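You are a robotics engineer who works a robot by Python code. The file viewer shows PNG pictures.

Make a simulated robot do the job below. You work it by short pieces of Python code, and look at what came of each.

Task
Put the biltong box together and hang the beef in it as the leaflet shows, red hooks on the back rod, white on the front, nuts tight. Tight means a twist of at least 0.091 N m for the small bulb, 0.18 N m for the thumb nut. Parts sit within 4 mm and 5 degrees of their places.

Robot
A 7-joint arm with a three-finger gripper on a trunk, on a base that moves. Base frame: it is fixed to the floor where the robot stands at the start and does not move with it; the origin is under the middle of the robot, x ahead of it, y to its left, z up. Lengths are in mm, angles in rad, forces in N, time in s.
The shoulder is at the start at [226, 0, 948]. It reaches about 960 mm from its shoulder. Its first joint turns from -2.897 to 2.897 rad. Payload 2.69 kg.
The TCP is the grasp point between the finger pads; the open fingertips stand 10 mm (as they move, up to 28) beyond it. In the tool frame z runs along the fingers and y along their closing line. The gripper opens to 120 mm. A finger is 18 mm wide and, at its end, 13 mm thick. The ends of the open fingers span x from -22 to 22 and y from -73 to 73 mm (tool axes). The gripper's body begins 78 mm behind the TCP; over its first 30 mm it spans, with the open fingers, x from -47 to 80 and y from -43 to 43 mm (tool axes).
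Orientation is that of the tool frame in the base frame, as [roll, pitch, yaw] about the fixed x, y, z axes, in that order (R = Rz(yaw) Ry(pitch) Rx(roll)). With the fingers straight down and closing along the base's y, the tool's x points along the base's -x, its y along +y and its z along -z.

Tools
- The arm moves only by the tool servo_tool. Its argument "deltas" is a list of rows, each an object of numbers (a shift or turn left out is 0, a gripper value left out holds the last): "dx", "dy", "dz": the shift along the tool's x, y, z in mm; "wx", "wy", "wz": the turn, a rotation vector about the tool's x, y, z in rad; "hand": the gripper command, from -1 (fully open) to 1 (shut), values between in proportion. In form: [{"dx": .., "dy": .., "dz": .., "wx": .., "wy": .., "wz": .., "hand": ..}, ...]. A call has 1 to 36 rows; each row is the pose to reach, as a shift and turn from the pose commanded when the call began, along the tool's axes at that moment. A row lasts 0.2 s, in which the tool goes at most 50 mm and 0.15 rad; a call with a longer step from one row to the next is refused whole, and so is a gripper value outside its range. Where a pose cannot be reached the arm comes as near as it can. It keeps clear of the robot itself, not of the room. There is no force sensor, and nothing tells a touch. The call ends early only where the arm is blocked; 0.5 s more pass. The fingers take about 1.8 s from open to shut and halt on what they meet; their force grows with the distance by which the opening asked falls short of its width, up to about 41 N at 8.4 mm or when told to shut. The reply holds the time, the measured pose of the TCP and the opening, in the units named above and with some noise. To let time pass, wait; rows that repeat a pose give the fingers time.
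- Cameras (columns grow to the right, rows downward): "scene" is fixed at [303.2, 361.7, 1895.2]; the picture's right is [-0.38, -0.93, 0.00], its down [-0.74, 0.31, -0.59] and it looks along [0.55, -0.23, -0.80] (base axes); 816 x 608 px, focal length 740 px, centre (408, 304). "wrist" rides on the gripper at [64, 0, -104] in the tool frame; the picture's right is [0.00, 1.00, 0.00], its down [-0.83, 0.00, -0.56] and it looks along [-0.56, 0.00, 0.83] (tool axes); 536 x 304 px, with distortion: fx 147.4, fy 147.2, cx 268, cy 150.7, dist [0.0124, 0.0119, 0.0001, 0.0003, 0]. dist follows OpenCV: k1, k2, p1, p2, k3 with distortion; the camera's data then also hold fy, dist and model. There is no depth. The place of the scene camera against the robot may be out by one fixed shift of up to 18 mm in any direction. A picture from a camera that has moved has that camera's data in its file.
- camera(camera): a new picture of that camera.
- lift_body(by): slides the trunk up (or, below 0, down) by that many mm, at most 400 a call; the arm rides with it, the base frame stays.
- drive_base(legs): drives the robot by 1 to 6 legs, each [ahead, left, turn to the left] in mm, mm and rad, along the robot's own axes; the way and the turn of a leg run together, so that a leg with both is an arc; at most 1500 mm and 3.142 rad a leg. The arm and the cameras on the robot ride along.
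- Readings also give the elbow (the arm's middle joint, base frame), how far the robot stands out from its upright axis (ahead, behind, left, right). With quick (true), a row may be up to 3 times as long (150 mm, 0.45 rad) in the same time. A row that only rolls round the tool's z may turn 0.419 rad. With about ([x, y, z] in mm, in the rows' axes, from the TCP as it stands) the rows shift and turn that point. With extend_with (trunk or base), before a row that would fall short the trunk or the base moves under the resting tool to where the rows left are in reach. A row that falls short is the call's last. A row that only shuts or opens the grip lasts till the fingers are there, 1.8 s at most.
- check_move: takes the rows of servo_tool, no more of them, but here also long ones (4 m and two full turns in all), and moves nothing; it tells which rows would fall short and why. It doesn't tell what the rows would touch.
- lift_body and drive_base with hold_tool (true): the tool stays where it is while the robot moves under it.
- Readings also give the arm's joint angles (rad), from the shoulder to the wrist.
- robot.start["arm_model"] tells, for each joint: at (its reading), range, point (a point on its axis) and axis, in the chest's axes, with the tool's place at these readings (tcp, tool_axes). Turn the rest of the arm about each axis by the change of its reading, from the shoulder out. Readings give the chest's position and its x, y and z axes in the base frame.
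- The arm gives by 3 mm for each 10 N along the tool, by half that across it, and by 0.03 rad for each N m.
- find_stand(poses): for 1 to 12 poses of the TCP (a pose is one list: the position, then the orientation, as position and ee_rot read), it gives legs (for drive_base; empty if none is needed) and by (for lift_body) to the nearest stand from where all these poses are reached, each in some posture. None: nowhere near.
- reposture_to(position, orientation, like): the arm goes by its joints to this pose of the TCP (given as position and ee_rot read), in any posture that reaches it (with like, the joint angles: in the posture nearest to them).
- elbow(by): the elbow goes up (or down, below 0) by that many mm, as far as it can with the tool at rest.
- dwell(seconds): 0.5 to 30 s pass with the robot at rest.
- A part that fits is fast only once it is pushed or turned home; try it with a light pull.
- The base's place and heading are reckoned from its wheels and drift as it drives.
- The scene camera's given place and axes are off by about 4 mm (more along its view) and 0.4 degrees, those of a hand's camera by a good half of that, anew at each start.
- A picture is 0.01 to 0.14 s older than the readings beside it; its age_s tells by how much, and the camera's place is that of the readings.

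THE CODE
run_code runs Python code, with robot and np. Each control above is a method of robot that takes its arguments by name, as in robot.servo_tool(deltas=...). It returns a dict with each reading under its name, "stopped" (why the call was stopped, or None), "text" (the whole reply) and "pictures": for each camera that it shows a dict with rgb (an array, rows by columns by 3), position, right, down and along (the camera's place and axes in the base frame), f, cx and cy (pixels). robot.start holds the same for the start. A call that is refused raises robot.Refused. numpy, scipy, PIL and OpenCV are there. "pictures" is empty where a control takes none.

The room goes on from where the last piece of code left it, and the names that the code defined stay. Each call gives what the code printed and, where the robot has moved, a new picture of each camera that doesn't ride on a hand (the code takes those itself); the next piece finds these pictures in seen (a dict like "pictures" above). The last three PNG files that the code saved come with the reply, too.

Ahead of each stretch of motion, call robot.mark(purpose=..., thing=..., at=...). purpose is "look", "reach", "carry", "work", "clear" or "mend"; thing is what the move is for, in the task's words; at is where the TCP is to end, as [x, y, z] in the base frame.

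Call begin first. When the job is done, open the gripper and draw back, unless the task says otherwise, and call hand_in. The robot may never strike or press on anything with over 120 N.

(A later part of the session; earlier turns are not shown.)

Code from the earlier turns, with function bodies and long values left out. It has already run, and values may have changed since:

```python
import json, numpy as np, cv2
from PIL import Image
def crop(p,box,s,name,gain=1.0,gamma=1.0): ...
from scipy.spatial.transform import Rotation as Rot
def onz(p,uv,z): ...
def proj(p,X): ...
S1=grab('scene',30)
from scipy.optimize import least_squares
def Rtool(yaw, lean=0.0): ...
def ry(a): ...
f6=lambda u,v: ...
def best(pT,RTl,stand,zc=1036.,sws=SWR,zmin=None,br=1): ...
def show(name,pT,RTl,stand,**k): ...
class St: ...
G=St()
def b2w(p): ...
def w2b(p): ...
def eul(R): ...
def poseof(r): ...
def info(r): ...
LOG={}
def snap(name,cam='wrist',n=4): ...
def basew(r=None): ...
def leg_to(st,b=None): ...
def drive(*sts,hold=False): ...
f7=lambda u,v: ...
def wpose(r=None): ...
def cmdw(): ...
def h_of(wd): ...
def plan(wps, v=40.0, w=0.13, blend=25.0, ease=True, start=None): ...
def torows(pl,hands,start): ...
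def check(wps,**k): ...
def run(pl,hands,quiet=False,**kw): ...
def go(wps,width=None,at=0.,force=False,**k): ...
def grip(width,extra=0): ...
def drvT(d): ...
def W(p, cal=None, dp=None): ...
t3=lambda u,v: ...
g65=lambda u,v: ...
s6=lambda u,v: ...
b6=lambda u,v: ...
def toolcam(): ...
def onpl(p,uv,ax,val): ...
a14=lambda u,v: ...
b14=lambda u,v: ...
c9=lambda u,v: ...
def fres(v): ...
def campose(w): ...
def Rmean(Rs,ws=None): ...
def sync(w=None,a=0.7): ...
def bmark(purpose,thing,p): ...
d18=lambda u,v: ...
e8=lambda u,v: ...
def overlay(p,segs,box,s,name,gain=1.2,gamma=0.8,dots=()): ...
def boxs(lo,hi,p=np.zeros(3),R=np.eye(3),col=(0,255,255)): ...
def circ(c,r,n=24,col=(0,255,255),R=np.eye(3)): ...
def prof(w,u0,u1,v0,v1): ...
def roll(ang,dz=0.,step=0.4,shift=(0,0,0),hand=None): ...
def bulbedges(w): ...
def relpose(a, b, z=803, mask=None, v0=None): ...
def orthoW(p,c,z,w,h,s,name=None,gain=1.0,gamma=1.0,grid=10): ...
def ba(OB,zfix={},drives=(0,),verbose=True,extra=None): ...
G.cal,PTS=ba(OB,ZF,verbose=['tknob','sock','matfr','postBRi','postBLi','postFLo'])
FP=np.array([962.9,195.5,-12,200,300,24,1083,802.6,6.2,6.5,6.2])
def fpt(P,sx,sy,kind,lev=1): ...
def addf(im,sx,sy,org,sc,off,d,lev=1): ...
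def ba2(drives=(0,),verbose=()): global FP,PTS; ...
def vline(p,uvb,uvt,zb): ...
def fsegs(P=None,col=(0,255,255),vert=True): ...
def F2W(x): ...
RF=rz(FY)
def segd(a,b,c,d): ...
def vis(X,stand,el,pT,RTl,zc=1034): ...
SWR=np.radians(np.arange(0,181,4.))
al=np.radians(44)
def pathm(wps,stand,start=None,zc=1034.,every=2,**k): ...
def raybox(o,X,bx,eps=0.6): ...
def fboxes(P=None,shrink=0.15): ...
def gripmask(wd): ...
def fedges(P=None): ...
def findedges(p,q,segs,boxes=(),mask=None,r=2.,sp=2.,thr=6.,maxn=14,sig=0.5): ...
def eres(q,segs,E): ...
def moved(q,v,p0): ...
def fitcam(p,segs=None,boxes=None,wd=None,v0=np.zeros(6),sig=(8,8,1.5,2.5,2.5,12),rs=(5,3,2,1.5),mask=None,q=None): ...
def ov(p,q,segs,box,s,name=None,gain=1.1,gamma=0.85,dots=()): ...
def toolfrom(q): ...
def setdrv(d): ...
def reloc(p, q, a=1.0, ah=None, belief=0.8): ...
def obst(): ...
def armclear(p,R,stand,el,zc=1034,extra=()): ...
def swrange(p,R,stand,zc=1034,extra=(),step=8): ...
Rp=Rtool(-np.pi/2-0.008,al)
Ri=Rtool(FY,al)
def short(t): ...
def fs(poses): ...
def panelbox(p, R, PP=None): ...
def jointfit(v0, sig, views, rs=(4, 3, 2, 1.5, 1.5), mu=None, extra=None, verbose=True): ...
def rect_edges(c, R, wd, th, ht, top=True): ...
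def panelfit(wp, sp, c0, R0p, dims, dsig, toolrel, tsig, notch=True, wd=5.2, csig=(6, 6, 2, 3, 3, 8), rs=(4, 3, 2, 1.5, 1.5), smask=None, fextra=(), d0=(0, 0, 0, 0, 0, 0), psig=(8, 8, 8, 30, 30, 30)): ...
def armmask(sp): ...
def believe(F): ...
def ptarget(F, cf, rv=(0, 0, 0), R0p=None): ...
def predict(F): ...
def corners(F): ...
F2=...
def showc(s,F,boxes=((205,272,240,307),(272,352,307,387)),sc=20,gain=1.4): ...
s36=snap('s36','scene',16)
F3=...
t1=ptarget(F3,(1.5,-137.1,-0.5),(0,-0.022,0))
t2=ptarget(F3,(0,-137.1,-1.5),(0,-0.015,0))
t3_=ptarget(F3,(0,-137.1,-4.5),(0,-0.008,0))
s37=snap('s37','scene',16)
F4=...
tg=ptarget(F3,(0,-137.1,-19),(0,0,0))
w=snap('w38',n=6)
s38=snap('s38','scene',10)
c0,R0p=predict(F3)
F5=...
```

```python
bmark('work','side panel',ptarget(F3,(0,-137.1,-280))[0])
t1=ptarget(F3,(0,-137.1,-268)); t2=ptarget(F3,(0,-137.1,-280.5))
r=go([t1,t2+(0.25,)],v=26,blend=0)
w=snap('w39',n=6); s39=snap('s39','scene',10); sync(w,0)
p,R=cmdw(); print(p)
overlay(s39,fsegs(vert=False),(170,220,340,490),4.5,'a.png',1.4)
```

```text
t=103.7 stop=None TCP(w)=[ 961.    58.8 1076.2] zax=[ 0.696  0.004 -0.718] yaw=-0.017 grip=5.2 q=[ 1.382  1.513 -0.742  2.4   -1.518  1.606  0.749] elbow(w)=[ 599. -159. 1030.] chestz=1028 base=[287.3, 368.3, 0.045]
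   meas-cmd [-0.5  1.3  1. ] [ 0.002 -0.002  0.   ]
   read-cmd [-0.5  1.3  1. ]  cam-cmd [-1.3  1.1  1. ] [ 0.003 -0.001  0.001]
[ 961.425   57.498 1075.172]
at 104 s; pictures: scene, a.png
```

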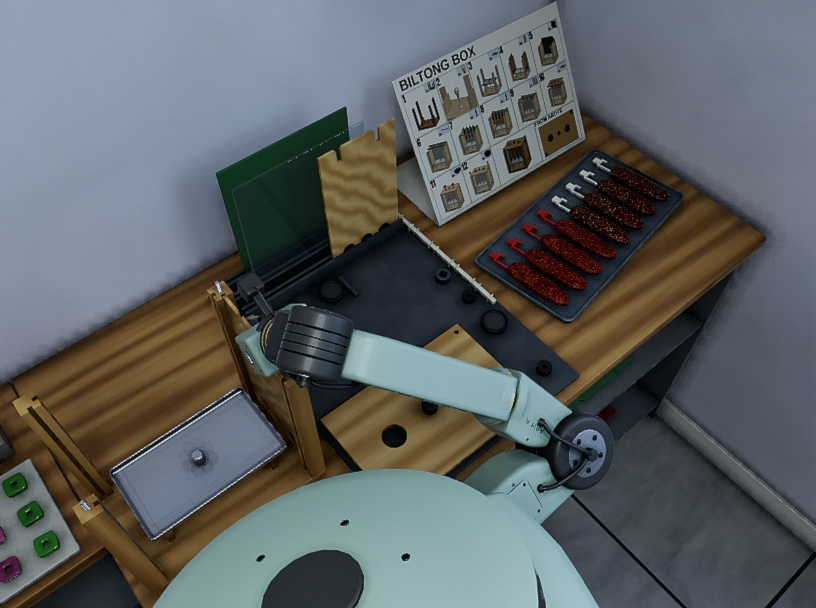

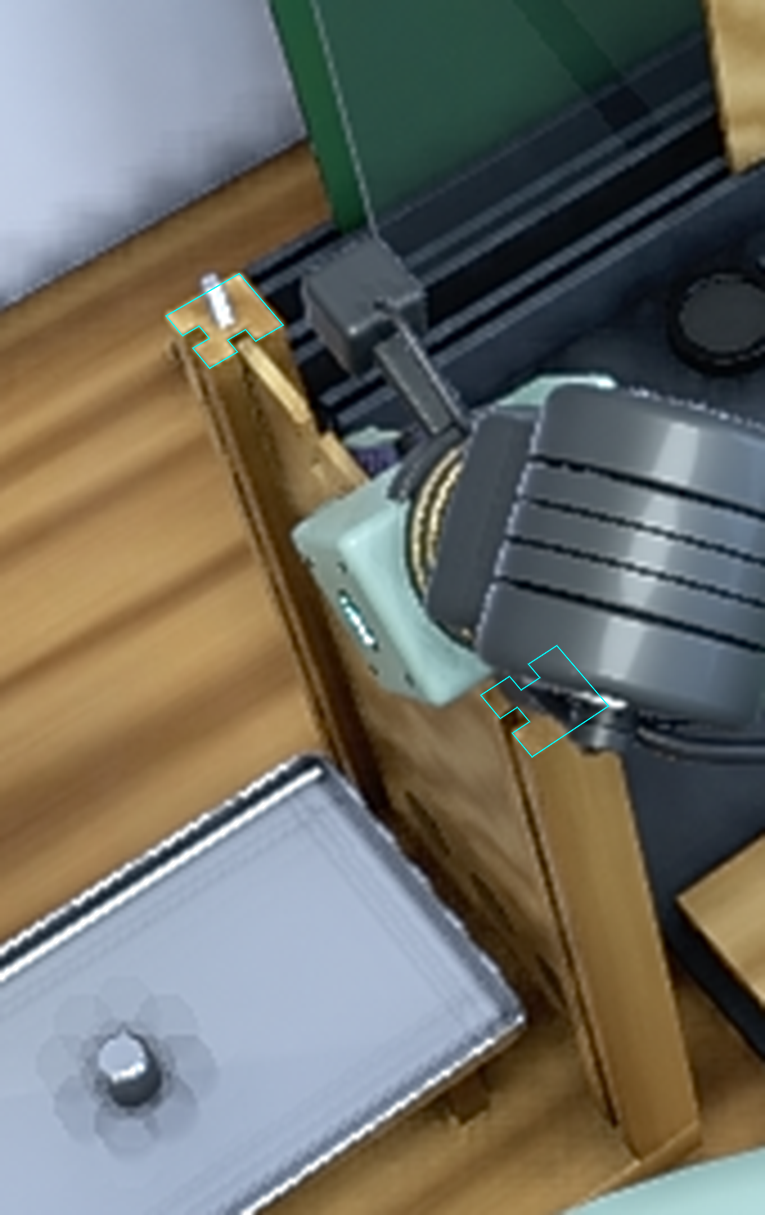

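```python
bmark('clear','side panel',(965,50,1150))
r=grip(22)
print([onpl(W(S1),f6(*u),2,1066.2).round(1) for u in [(700,410),(1163,167)]])
P2=np.array([1192.3,-290.5,1058])
wps=[((963,55,1135),Ri,0.7),((1030,-40,1190),Rtool(-0.5,al)),((1185,-240,1160),Rp),((P2[0],P2[1]+14,1120),Rp)]
print(check(wps,blend=40))
for p,R,u in plan(wps,blend=40)[3::4]+[(wps[-1][0],Rp,0),(P2,Rp,0)]: print(np.round(p),swrange(p,R,basew(),step=12))
```

```text
t=104.5 stop=None TCP(w)=[ 959.7   59.7 1076.7] zax=[ 0.696  0.004 -0.718] yaw=-0.017 grip=22.1 q=[ 1.382  1.513 -0.742  2.402 -1.517  1.606  0.752] elbow(w)=[ 599. -159. 1030.] chestz=1028 base=[287.2, 368.3, 0.043]
[array([1195. , -211. , 1066.2]), array([1191.5, -369.9, 1066.2])]
(18, 'every row is in reach')
[ 980.   31. 1149.] 72:z1240 m0.05 c170 | 84:z1197 m0.19 c170 | 96:z1154 m0.32 c170 | 108:z1112 m0.36 c165 | 120:z1072 m0.21 c147 | 132:z1037 m0.02 c122
[1048.  -63. 1186.] 84:z1215 m0.12 c189 | 96:z1173 m0.26 c173 | 108:z1132 m0.13 c152
[1118. -154. 1173.] 84:z1207 m0.12 c146 | 96:z1168 m0.14 c128 | 108:z1131 m0.02 c107
[1186. -251. 1147.] 48:z1217 m0.00 c61 | 60:z1206 m0.06 c54 | 72:z1194 m0.11 c46 | 84:z1181 m0.17 c37 | 96:z1168 m0.23 c27 | 108:z1155 m0.19 c16 | 120:z1143 m0.11 c4 | 168:z1113 m0.18 c-37 | 180:z1111 m0.21 c-37
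[1192. -276. 1120.] 36:z1198 m0.05 c41 | 48:z1191 m0.08 c37 | 60:z1184 m0.12 c32 | 72:z1175 m0.17 c27 | 84:z1166 m0.22 c20 | 96:z1156 m0.26 c13 | 108:z1147 m0.29 c5 | 120:z1139 m0.11 c-2 | 168:z1117 m0.18 c-32 | 180:z1116 m0.30 c-34
[1192. -290. 1058.] 36:z1195 m0.05 c47 | 48:z1184 m0.11 c43 | 60:z1170 m0.16 c39 | 72:z1155 m0.23 c34 | 84:z1139 m0.30 c27 | 96:z1122 m0.33 c20 | 108:z1105 m0.29 c12 | 120:z1090 m0.11 c3 | 168:z1051 m0.18 c-44 | 180:z1050 m0.30 c-58
at 105 s; pictures: scene
```

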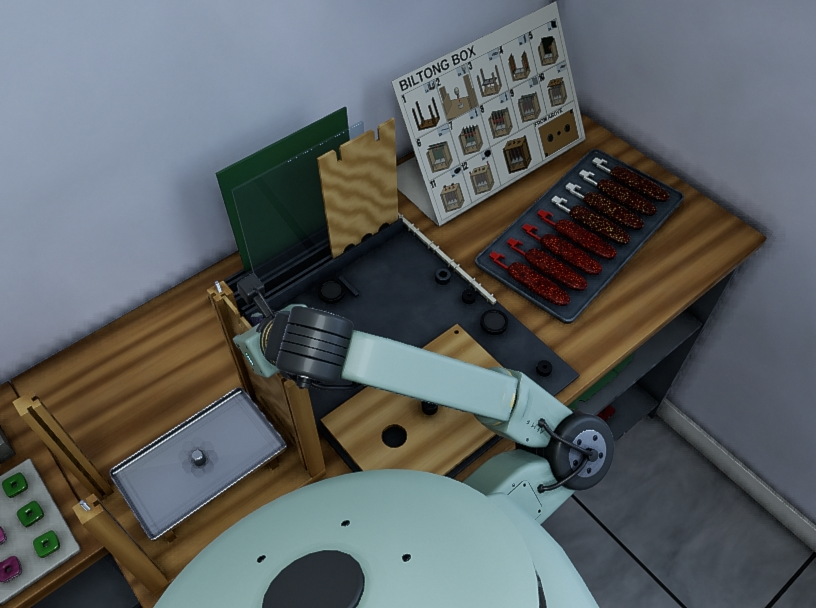

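```python
bmark('reach','side panel',P2)
wps=[((963,55,1135),Ri,0.7),((1030,-40,1195),Rtool(-0.6,al)),((1150,-190,1185),Rp),((P2[0],-258,1122),Rp)]
r=go(wps,blend=40)
w=snap('w40',n=8); sync(w,0.4)
print('clear',armclear(*cmdw(),basew(),b2w(r['elbow'])))
crop(w,(200,0,330,215),5,'a.png',1.2,0.8)
```

```text
t=108.9 stop=None TCP(w)=[1192.5 -256.8 1120.8] zax=[-0.005 -0.695 -0.719] yaw=-1.570 grip=22.1 q=[ 0.492  1.972 -1.616  0.532 -2.079  1.681  1.215] elbow(w)=[ 869.    3. 1169.] chestz=1029 base=[287.3, 368.3, 0.043]
   meas-cmd [ 0.2  1.2 -1.2] [-0.001  0.004  0.005]
   read-cmd [ 0.2  1.2 -1.2]  cam-cmd [ 0.6  0.4 -1.9] [-0.002  0.003  0.003]
clear 24.30721420912208
at 109 s; pictures: scene, a.png
```

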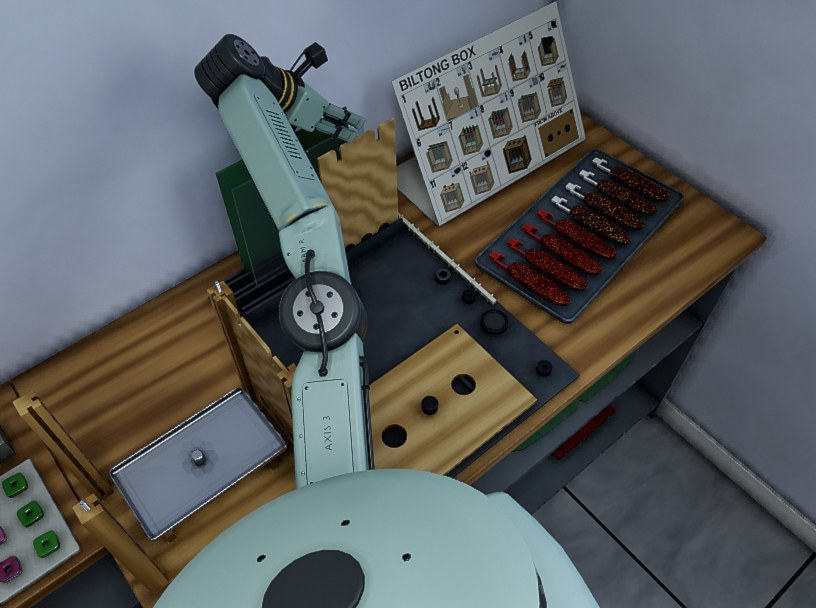

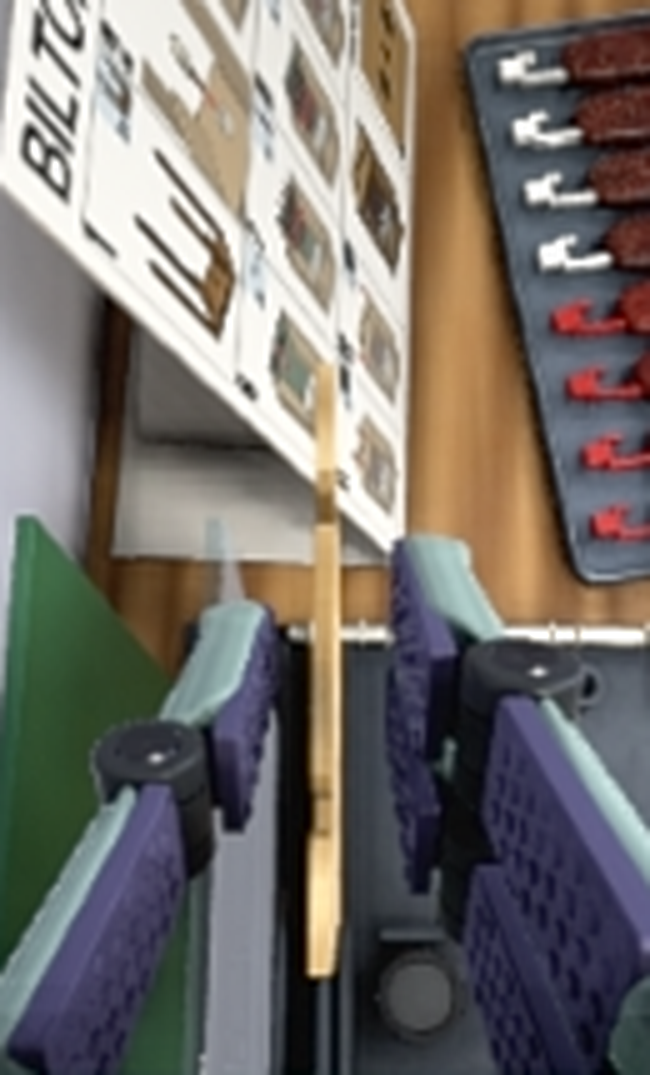

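```python
q=W(w); e1=onz(q,(200+326/5,364/5),1066.2); e2=onz(q,(200+319/5,976/5),1066.2); print(e1,e2,(campose(w)[0]@G.Rw.T+G.tw)-cmdw()[0])
dcam=cmdw()[0]-b2w(campose(w)[0]); mid=(e1+e2)/2+dcam*[1,1,0]; yw=np.arctan2(*(e1-e2)[[1,0]]); print(mid,yw+np.pi/2)
Rp2=Rtool(-np.pi/2-0.008,al)
P2=np.array([mid[0]-0.5,mid[1]+12,1059.5])
r=go([(P2+[0,8,40],Rp2),(P2,Rp2,0.6)],width=14,v=18,blend=12)
w=snap('w41',n=6); sync(w,0.3); crop(w,(200,20,330,215),4,'a.png',1.2,0.8)
print('clear',armclear(*cmdw(),basew(),b2w(r['elbow'])))
```

```text
[1194.382 -366.688 1066.2  ] [1195.406 -210.528 1066.2  ] [ 0.444  0.118 -1.284]
[1194.45  -288.726 1066.2  ] -0.006551466289204777
t=110.8 stop=None TCP(w)=[1193.9 -274.8 1061.2] zax=[-0.007 -0.695 -0.719] yaw=-1.570 grip=13.9 q=[ 0.583  1.899 -1.625  0.681 -2.084  1.635  1.316] elbow(w)=[ 855.  -25. 1144.] chestz=1029 base=[287.3, 368.3, 0.043]
   meas-cmd [-0.1  1.9  1.7] [-0.001  0.005  0.003]
   read-cmd [-0.1  1.9  1.7]  cam-cmd [-0.1  2.3  0.8] [-0.003  0.004  0.004]
clear 25.135897189346508
at 111 s; pictures: scene, a.png
```

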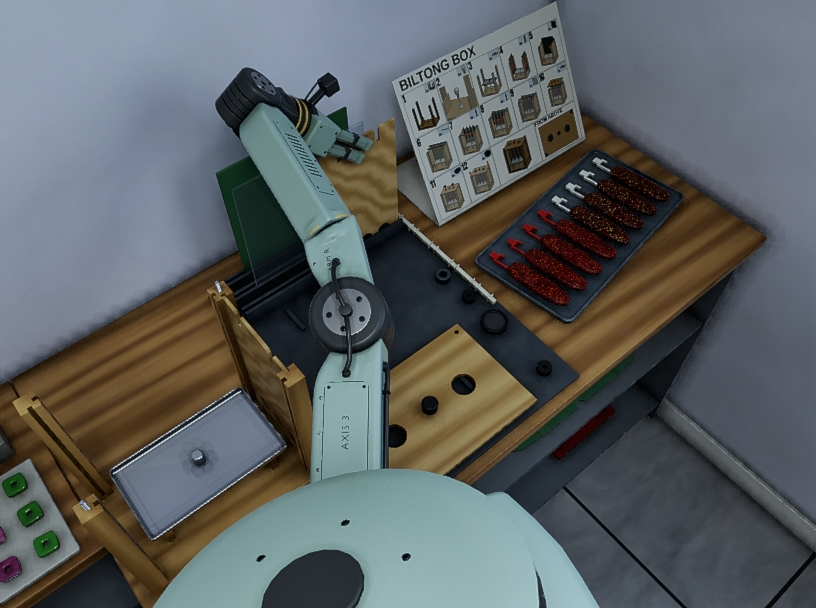

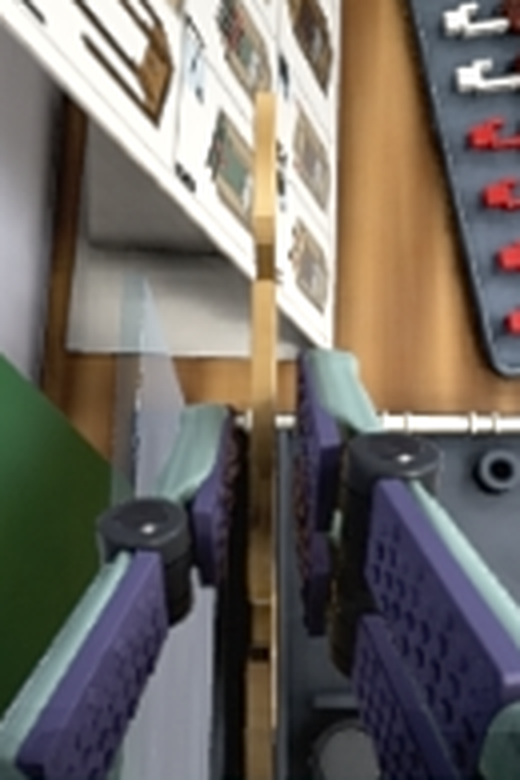

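```python
r=grip(0)
w=snap('w42',n=6); sync(w,0.0)
SLp=F2W((-13,137.1,0)); out=[]
for n in (240,290,340,385):
    for t in range(300,801,35):
        for h in (-0.5,-0.25,0,0.25):
            st=(n,t,h); o=best((SLp[0],SLp[1],1372),Ri,st,sws=SWR)
            if o is None or o[2][0]>1.28: continue
            o2=best((SLp[0],SLp[1],1078),Ri,st,sws=SWR)
            if o2 is None: continue
            v=[vis(fpt(FP,sx,1,'smi'),st,o[3],(SLp[0],SLp[1],1372),Ri) for sx in (-1,1)]
            out.append((min(o[0]/0.1,min(v)/25,o2[0]/0.1),st,round(o[0],2),round(o2[0],2),np.round(v),o[2][0].round(2),o[3].round()))
out.sort(key=lambda o:-o[0])
for o in [o for o in out if o[1][1]<560][:6]+[o for o in out if o[1][1]>=560][:5]: print(*o)
```

```text
t=111.8 stop=None TCP(w)=[1194.  -274.9 1061. ] zax=[-0.007 -0.695 -0.719] yaw=-1.567 grip=5.1 q=[ 0.583  1.897 -1.625  0.679 -2.082  1.635  1.312] elbow(w)=[ 856.  -29. 1141.] chestz=1029 base=[287.3, 368.3, 0.043]
   read-cmd [0.1 1.2 1.1]  cam-cmd [0.1 1.7 0.1] [-0.002  0.004  0.005]
-0.6897490431012545 (385, 370, 0) 0.0 0.02 [ 20. -17.] 1.21 [ 723.  112. 1263.]
-0.7715374413162651 (385, 475, -0.5) 0.01 0.07 [ 35. -19.] 0.63 [ 718.  117. 1261.]
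-0.8943731145690512 (385, 440, -0.25) 0.01 0.04 [ 31. -22.] 1.01 [ 703.  120. 1262.]
-0.8989590119430372 (340, 370, 0) 0.01 0.11 [ 30. -22.] 1.11 [ 707.  122. 1259.]
-1.0167204175016427 (340, 475, -0.5) 0.02 0.17 [ 26. -25.] 0.54 [ 698.  129. 1258.]
-1.0277587148251441 (240, 300, 0) 0.0 0.36 [ 25. -26.] 0.7 [ 700.  131. 1255.]
0.8181656904294687 (290, 790, -0.25) 0.08 0.6 [44. 23.] 0.92 [ 641.  464. 1237.]
0.8173223583468979 (240, 755, -0.25) 0.09 0.6 [39. 20.] 0.76 [ 630.  452. 1238.]
0.8004662456926237 (240, 650, 0.25) 0.08 0.61 [44. 23.] 1.24 [ 633.  465. 1242.]
0.7822026006731199 (240, 790, -0.5) 0.09 0.6 [37. 20.] 0.43 [ 628.  448. 1238.]
0.6993562551354586 (290, 720, 0) 0.1 0.6 [33. 17.] 1.24 [ 631.  439. 1233.]
at 112 s; pictures: scene
```

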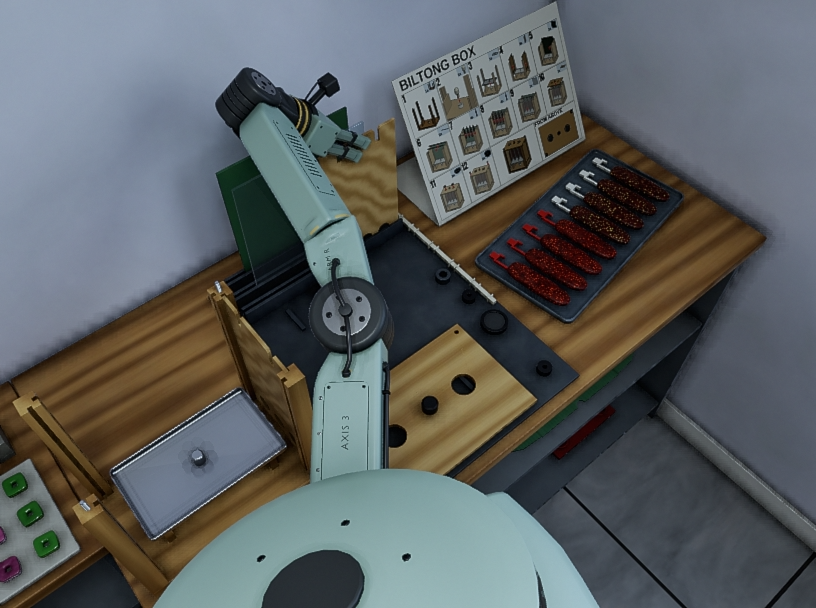

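```python
print([onz(W(LOG['w30']),t3(*u),0).round() for u in [(1400,245),(1530,660)]],[onz(W(LOG['w29']),t3(*u),0).round() for u in [(50,840),(0,400),(0,800),(0,900)]])
print([onz(W(LOG['w23']),t3(*u),0).round() for u in [(220,597),(500,600),(100,680),(0,610),(0,200)]],[onz(W(LOG['w29']),t3(*u),785).round() for u in [(620,385),(0,358)]])
stC=(290,770,-0.253); b=basew(); PH=np.array([SLp[0]-(stC[0]-b[0]),SLp[1]-(stC[1]-b[1]),1394])
wps=[(P2+[0,0,62],None,0.5),((1125,-250,1165),Rtool(-1.25,al)),((1060,-200,1290),Rtool(-0.25,al)),(PH,Ri)]
print(PH,check(wps,blend=24))
```

```text
[array([-564., -902.,    0.]), array([-582.,  229.,    0.])] [array([-515., 2493.,    0.]), array([ 860., 2241.,    0.]), array([-355., 2573.,    0.]), array([-707., 2645.,    0.])]
[array([-505., 2513.,    0.]), array([-562., 1472.,    0.]), array([-1028.,  3300.,     0.]), array([-526., 3206.,    0.]), array([ 864., 1964.,    0.])] [array([987., 373., 785.]), array([998., 959., 785.])]
[1045.869 -177.481 1394.   ] (18, 'every row is in reach')
at 112 s; pictures: scene
```

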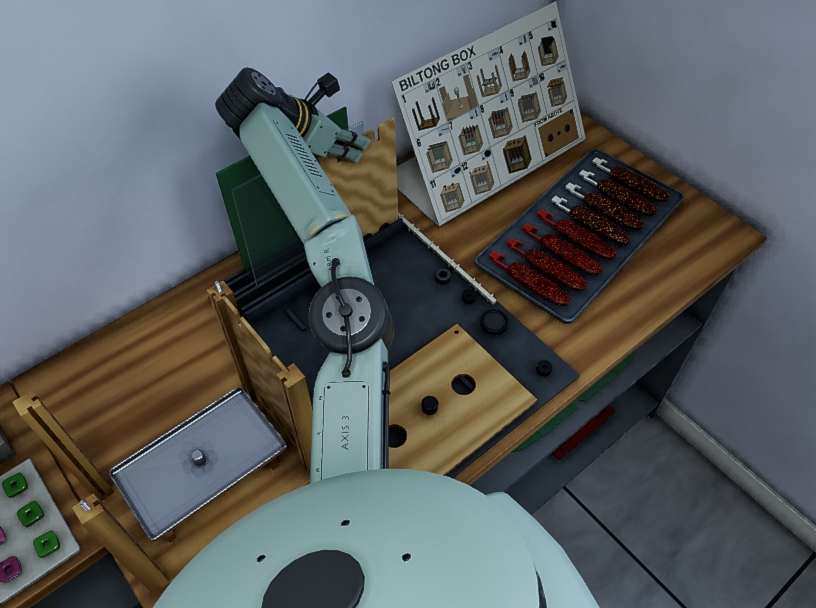

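```python
bmark('carry','side panel',(SLp[0],SLp[1],1078))
r=go(wps,blend=24)
assert r['stopped'] is None and wpose()[0][2]>1388
r=drive((stC[0],stC[1]-8,stC[2])); G.cal['drv'][G.drive]=G.cal['drv'][G.drive-1].copy()
w=snap('w43',n=10); s43=snap('s43','scene',12); sync(w)
p,R=cmdw(); Rl=Rot.from_euler('y',-al).as_matrix()@np.diag([1.,-1,-1]); R0p=R@Rl; c0=p+R0p@np.array([13,0,5.5-278.5])
overlay(w,fsegs(vert=False),(100,40,436,220),3,'a.png',1.1,0.85)
overlay(s43,fsegs(vert=False)+[(a,b,(255,0,0)) for a,b in rect_edges(c0,R0p,158,4.75,278.5)],(0,340,130,540),5,'b.png',1.4,0.85)
```

```text
t=116.2 stop=None TCP(w)=[1047.7 -176.9 1394.5] zax=[ 0.697 -0.009 -0.717] yaw=-0.012 grip=5.1 q=[ 0.737  2.152 -0.162  0.543 -2.251  2.011 -0.358] elbow(w)=[ 758.  -28. 1257.] chestz=1028 base=[287.3, 368.3, 0.043]
   meas-cmd [1.8 0.6 0.5] [-0.    -0.003  0.   ]
t=120.6 stop=None TCP(w)=[ 949.   324.8 1395.1] zax=[ 0.698 -0.008 -0.717] yaw=-0.011 grip=5.1 q=[ 0.737  2.155 -0.164  0.536 -2.253  2.007 -0.361] elbow(w)=[ 661.  472. 1258.] chestz=1028 base=[43.2, 817.5, 0.049]
base(w) [282.697 761.77   -0.249]
at 121 s; pictures: scene, a.png, b.png
```

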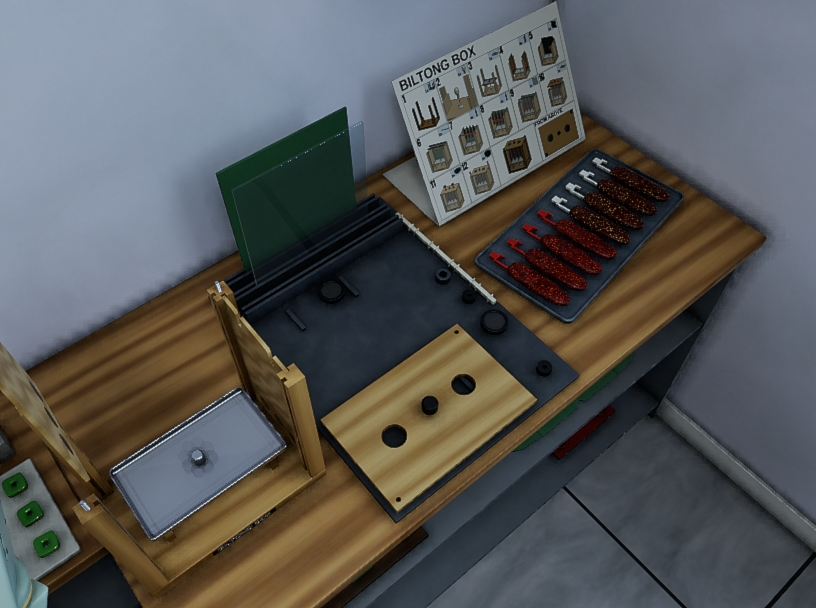

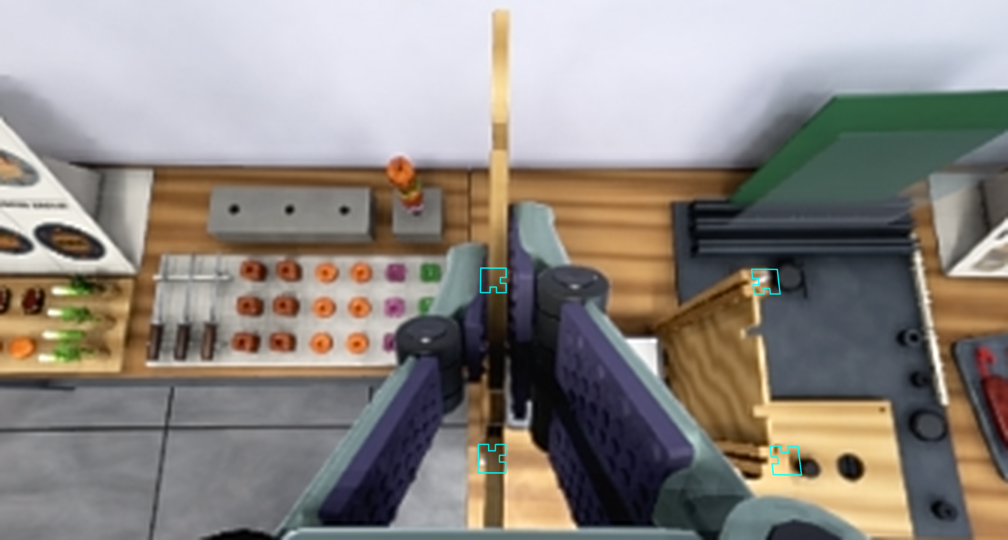

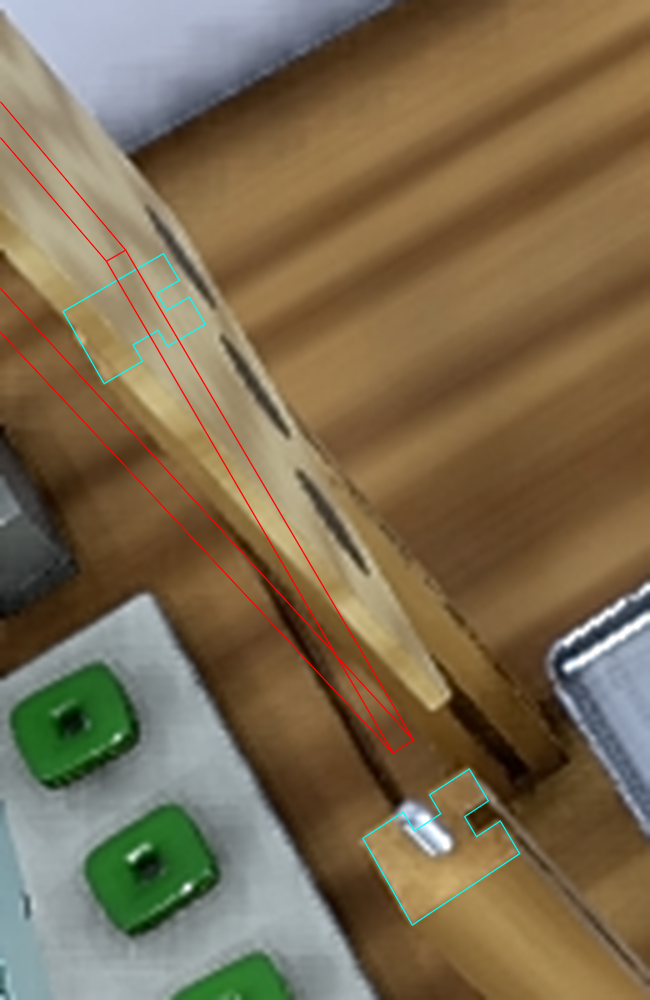

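```python
G.inst=[(F2W((0,0,0)),RF,(-78,-139.3,806),(78,-134.9,1083.5))]
d=G.cal['drv'][G.drive]; setdrv(d+[1,-12.5,0])
p,R=cmdw(); R0p=R@Rl; c0=p+R0p@np.array([13,0,5.5-278.5])
DIM=(158.2,4.75,278.5); DS=(.7,.15,.8)
F1=panelfit(w,s43,c0,R0p,DIM,DS,(-13,0,-5.5),(2,0.7,1.2),smask=armmask(s43),fextra=G.inst,rs=(5,4,3,2,1.5,1.5),csig=(6,6,1.5,3,3,10))
print(corners(F1))
def showc(s,F,boxes,sc=16,gain=1.4):
    ims=[ov(s,W(s),fsegs(vert=False)+[(a,b,(255,0,0)) for a,b in F['segs']],bx,sc,None,gain) for bx in boxes]
    Image.fromarray(np.hstack(ims)).save('a.png')
showc(s43,F1,((5,360,55,410),(60,465,110,515)),10)
ov(w,F1['q'],fsegs(vert=False),(300,110,400,215),5,'b.png')
```

```text
v [  2.97   2.44  -0.8  -10.9    1.03   6.46   4.4    4.89  -0.06  -1.18   1.03  12.21 158.25   4.69 278.51]
sd [1.44 0.19 1.81 1.65 8.62 2.01 1.52 0.54 1.34 2.41 2.73 2.17 0.67 0.09 0.79]
[(71, np.float64(0.13)), (50, np.float64(0.52))]
foot centre (frame) [   1.47  119.9  1120.79] above top 35.93 tilt mrad [-10.9   1.    6.5] tool rel [-13.   -0.1  -5.4]
[array([-77.66, 119.39,  35.67]), array([ 80.59, 120.4 ,  36.19])]
at 121 s; pictures: a.png, b.png
```

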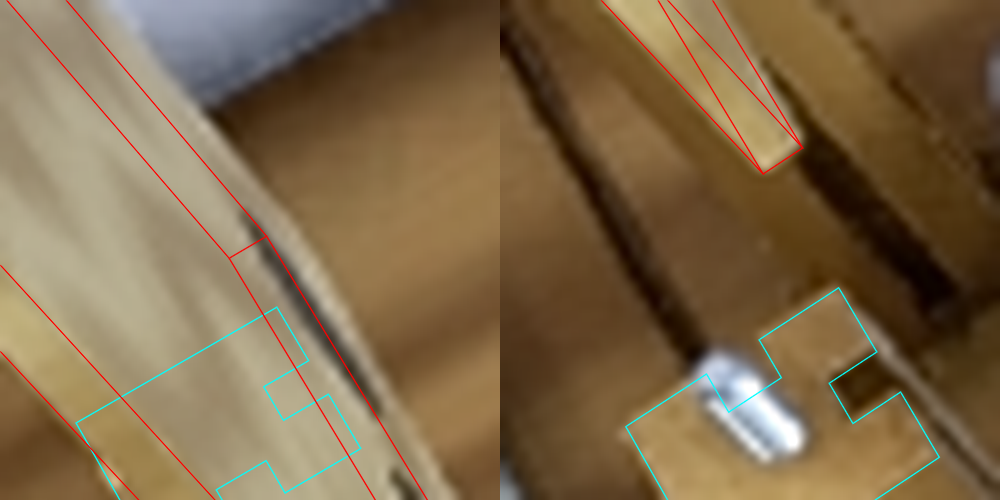

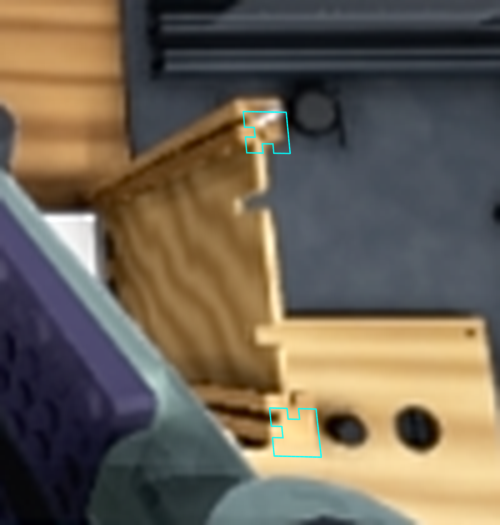

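```python
def pnp(p,pairs,sig=(15,15,1.5,3,3,30)):
    q=W(p); X=np.array([a for a,b in pairs]); uv=np.array([b for a,b in pairs],float)
    s=least_squares(lambda v:np.r_[((proj(moved(q,v,q['position']),X)-uv)/0.5).ravel(),v/np.array(sig)],np.zeros(6),loss='soft_l1')
    print('pnp',s.x.round(1),(s.fun[:-6]*0.5).round(1)); return moved(q,s.x,q['position'])
k3=lambda u,v:(100+u/3,40+v/3)
q=pnp(w,[(F2W((87,-137,FP[6])),(300+258/5,110+120/5)),(F2W((-87,-137,FP[6])),(300+288/5,110+417/5)),(PTS['lidh'],(300+470/5,110+332/5)),(PTS['nut2'],k3(946,511)),(PTS['cap2'],k3(930,424)),(PTS['cap1'],(300+315/5,110+109/5)),(PTS['lknob'],(300+350/5,110+432/5))])
reloc(w,q,1.0,0.9)
p,R=cmdw(); R0p=R@Rl; c0=p+R0p@np.array([13,0,5.5-278.5])
F1=panelfit(w,s43,c0,R0p,DIM,DS,(-13,0,-5.5),(2,0.7,1.2),smask=armmask(s43),fextra=G.inst,rs=(5,4,3,2,1.5,1.5),csig=(3,3,1.5,3,3,6))
print(corners(F1))
showc(s43,F1,((5,360,55,410),(60,465,110,515)),8)
ov(w,F1['q'],fsegs(vert=False),(300,110,400,215),4,'b.png')
```

```text
pnp [ 0.8  1.6  0.2 -0.5  1.7 -5. ] [-0.3 -0.2  0.2  0.  -0.3 -0.1  0.5  0.1 -0.1  0.5 -0.   0.3  0.1 -0.4]
drv [ -0.058 -17.386  -5.255]
   fit-cmd [ 0.   0.  -0.5] [-0.001  0.002 -0.001]
v [  3.49   1.13   0.31  -9.4    4.11   8.91   5.41   3.33   0.37  -3.3   -2.03  13.82 158.42   4.64 278.65]
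sd [1.4  0.18 1.73 1.53 8.2  1.65 1.25 0.5  1.23 2.09 2.54 1.75 0.67 0.09 0.79]
[(73, np.float64(0.1)), (46, np.float64(0.36))]
foot centre (frame) [   1.12  119.75 1121.51] above top 36.65 tilt mrad [-9.4  4.1  8.9] tool rel [-13.   -0.2  -5.8]
[array([-78.09, 119.55,  36.74]), array([ 80.33, 119.96,  36.57])]
at 121 s; pictures: a.png, b.png
```

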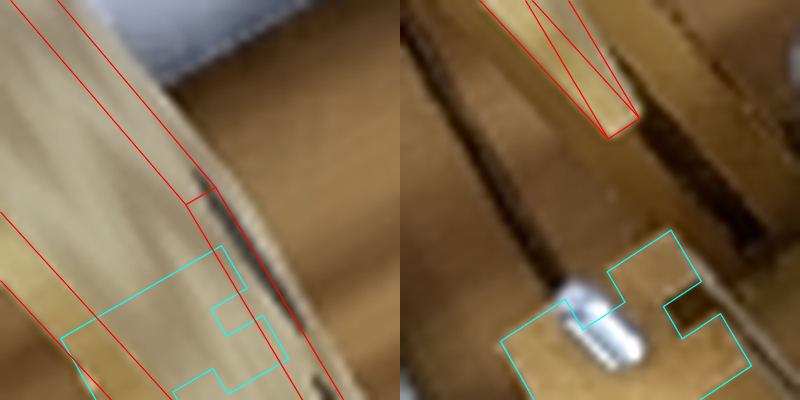

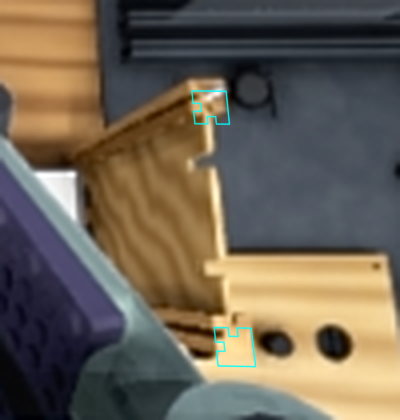

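```python
def rect_edges(c,R,wd,th,ht,ch=5.):
    L=lambda *x:c+R@np.array(x,float); a,t=wd/2,th/2; S=[]
    for s in (1,-1):
        S+=[(L(-a+ch,s*t,0),L(a-ch,s*t,0)),(L(-a,s*t,ht),L(a,s*t,ht))]
        for e in (1,-1): S+=[(L(e*a,s*t,ch),L(e*a,s*t,ch+60)),(L(e*a,s*t,ch+60),L(e*a,s*t,ht))]
    return S+[(L(e*a,-t,ht),L(e*a,t,ht)) for e in (1,-1)]
F1=panelfit(w,s43,c0,R0p,DIM,DS,(-13,0,-5.5),(2,0.7,1.2),smask=armmask(s43),fextra=G.inst,rs=(2.5,2,1.5,1.2),csig=(1.5,1.5,1,2,2,4),d0=(0,-1,0,-10,0,-14))
print(corners(F1))
showc(s43,F1,((5,360,55,410),(60,465,110,515)),8)
ov(w,F1['q'],fsegs(vert=False),(300,110,400,215),4,'b.png')
```

```text
v [ -0.21  -0.81   0.07  -9.97   0.87  -6.85   0.94   1.85   0.25  -0.37  -0.7   -1.53 158.33   4.67 278.52]
sd [1.29 0.14 1.5  1.07 5.74 0.91 0.84 0.35 0.88 1.33 1.66 1.14 0.62 0.08 0.79]
[(66, np.float64(0.1)), (80, np.float64(0.13))]
foot centre (frame) [  -2.55  117.77 1121.27] above top 36.41 tilt mrad [-10.    0.9  -6.9] tool rel [-13.1  -0.1  -5.5]
[array([-81.71, 118.81,  36.23]), array([ 76.61, 116.74,  36.59])]
at 121 s; pictures: a.png, b.png
```

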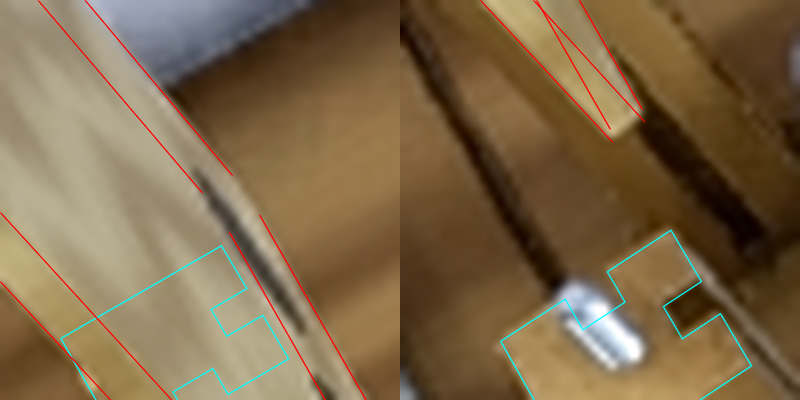

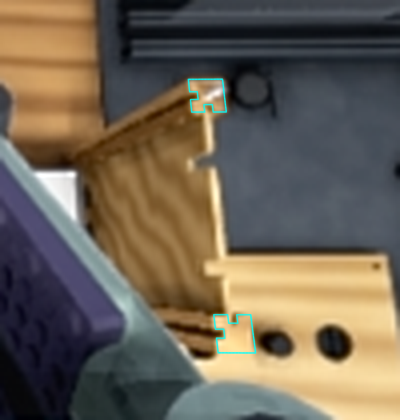

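```python
believe(F1)
r=go([ptarget(F1,(0.5,135,28)),ptarget(F1,(0.3,137.1,16)),ptarget(F1,(0,137.1,2.0))+(0.5,)],v=9,blend=6)
def refit(F,tag,rel,dims=None,ds=None,**k):
    w=snap('w'+tag,n=10); s=snap('s'+tag,'scene',16); c0,R0p=predict(F)
    Fn=panelfit(w,s,c0,R0p,dims or DIM,ds or DS,rel,(1.5,0.7,1.),smask=armmask(s),fextra=G.inst,rs=(2.5,2,1.5,1.2),psig=(3,3,2,10,10,10),**k)
    print(corners(Fn)); return Fn,w,s
reloc(w,F1['q'],1.0,0.5,0) if False else None
F2,w,s=refit(F1,'44',(-13,0,-5.5),csig=(2.5,2.5,1.5,3,3,5))
showc(s,F2,((15,380,55,425),(65,475,105,520)),14)
```

```text
t=122.6 stop=None TCP(w)=[ 952.7  329.8 1360.3] zax=[ 0.695  0.003 -0.719] yaw=-0.012 grip=5.1 q=[ 0.862  1.997 -0.349  0.866 -1.923  1.993 -0.159] elbow(w)=[ 650.  416. 1206.] chestz=1028 base=[43.1, 817.6, 0.049]
   meas-cmd [ 1.  -1.9  0.4] [-0.002  0.003  0.004]
v [  0.54  -0.37  -0.06  -3.59  -1.91  -0.27   1.1    1.31   0.43  -2.3   -0.94  -0.25 158.4    4.69 278.44]
sd [0.98 0.13 1.11 1.22 4.92 0.83 1.01 0.42 0.76 1.24 2.35 1.04 0.6  0.07 0.74]
[(83, np.float64(0.12)), (66, np.float64(0.12))]
foot centre (frame) [   0.55  136.73 1086.8 ] above top 1.94 tilt mrad [-3.6 -1.9 -0.3] tool rel [-13.   -0.1  -5.6]
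[array([-78.65, 136.76,   1.78]), array([ 79.75, 136.71,   2.09])]
at 123 s; pictures: scene, a.png
```

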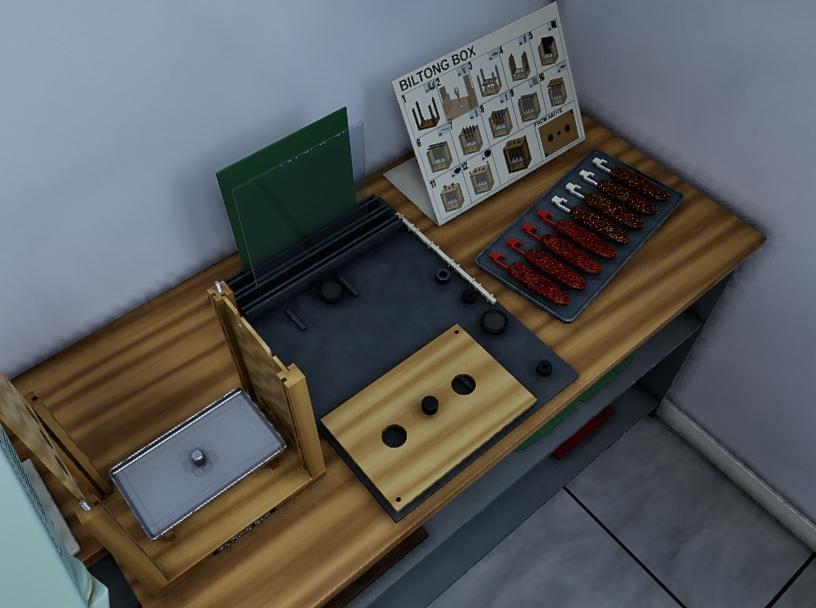

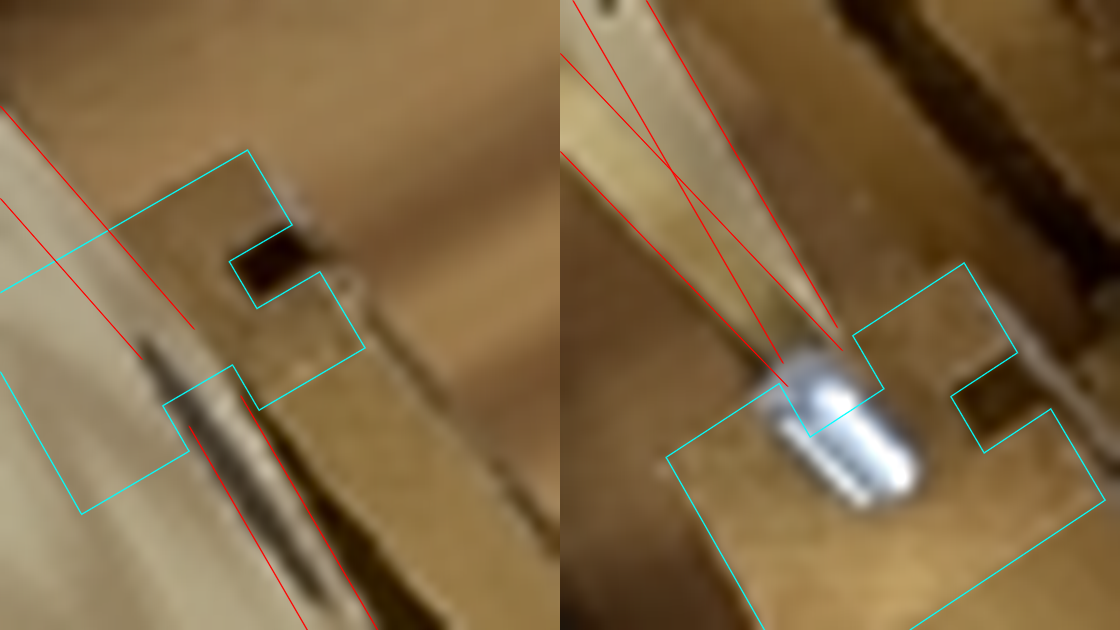

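```python
bmark('work','side panel',ptarget(F1,(0,137.1,-280))[0])
r=go([ptarget(F1,(-0.2,137.4,-8))],v=2.5)
F3,w,s=refit(F1,'45',(-13,0,-5.5),csig=(2.5,2.5,3,3,3,5))
showc(s,F3,((15,380,55,425),(65,475,105,520)),10)
```

```text
t=124.2 stop=None TCP(w)=[ 953.4  329.8 1350.6] zax=[ 0.695  0.003 -0.719] yaw=-0.012 grip=5.1 q=[ 0.939  1.984 -0.454  0.925 -1.775  1.93  -0.117] elbow(w)=[ 634.  408. 1201.] chestz=1027 base=[43.1, 817.6, 0.049]
   meas-cmd [ 1.9 -2.2  0.7] [-0.002  0.003  0.004]
v [  0.27  -0.93  -0.25  -3.83   1.29   0.67   0.31   1.9    0.37  -2.13  -1.05  -2.08 158.56   4.68 278.5 ]
sd [1.06 0.13 1.11 1.47 5.24 0.82 0.98 0.53 0.73 1.38 2.3  0.99 0.61 0.08 0.74]
[(98, np.float64(0.13)), (60, np.float64(0.12))]
foot centre (frame) [   0.08  136.47 1076.61] above top -8.25 tilt mrad [-3.8  1.3  0.7] tool rel [-12.9  -0.1  -5.7]
[array([-79.2 , 136.42,  -8.15]), array([ 79.36, 136.53,  -8.35])]
at 124 s; pictures: scene, a.png
```

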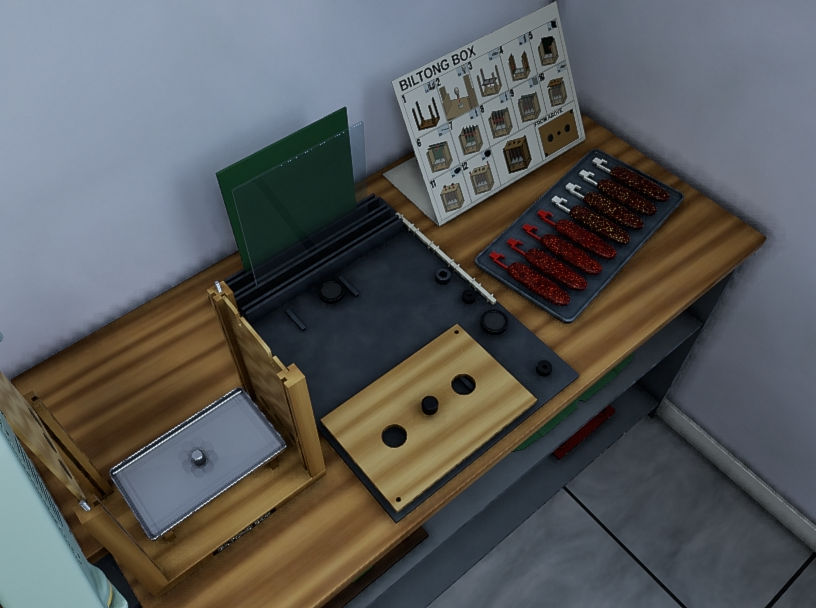

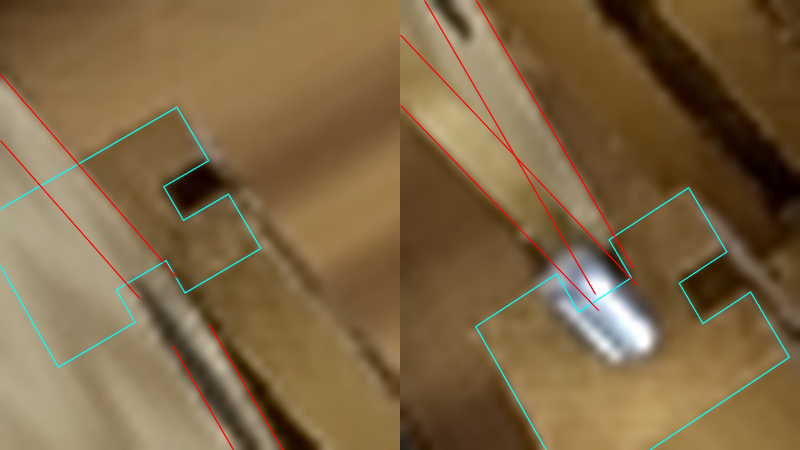

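```python
Fz=F3
believe(F3)
r=go([ptarget(Fz,(0,137.0,-266)),ptarget(Fz,(0,137.0,-280))+(0.25,)],v=26,blend=0)
w=snap('w46',n=6); sync(w,0)
bmark('clear','side panel',(955,330,1150))
r=grip(22)
w=snap('w47',n=8); s=snap('s47','scene',8); sync(w,0)
G.inst.append((F2W((0,0,0)),RF,(-78,134.9,806),(78,139.3,1083.5)))
v,q=fitcam(w,boxes=fboxes()+G.inst,sig=(3,3,2,3,3,5),rs=(3,2,1.5))
ov(w,q,fsegs(vert=False),(130,20,536,220),3,'a.png')
```

```text
t=127.5 stop=None TCP(w)=[ 950.8  329.  1078.7] zax=[ 0.699  0.002 -0.715] yaw=-0.020 grip=5.1 q=[ 1.292  1.377 -0.771  1.772 -1.714  1.616  0.086] elbow(w)=[534. 337. 986.] chestz=1032 base=[43.2, 817.6, 0.049]
   meas-cmd [-1.  -2.6  1.1] [ 0.001 -0.002 -0.001]
   read-cmd [-1.  -2.6  1.1]  cam-cmd [-2.5 -2.6  0. ] [ 0.004 -0.001 -0.002]
t=128.3 stop=None TCP(w)=[ 950.6  330.6 1078.1] zax=[ 0.699  0.002 -0.715] yaw=-0.020 grip=21.8 q=[ 1.292  1.375 -0.771  1.773 -1.714  1.614  0.086] elbow(w)=[534. 337. 986.] chestz=1032 base=[43.1, 817.6, 0.049]
   read-cmd [-1.2 -1.   0.5]  cam-cmd [-2.3 -1.6 -0.3] [ 0.002 -0.002 -0.001]
fit [ 0.55  3.64  0.35 -1.07  1.09  1.84] n 111 med 0.13 sd [0.51 0.29 0.27 1.42 2.1  0.99]
at 128 s; pictures: scene, a.png
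```

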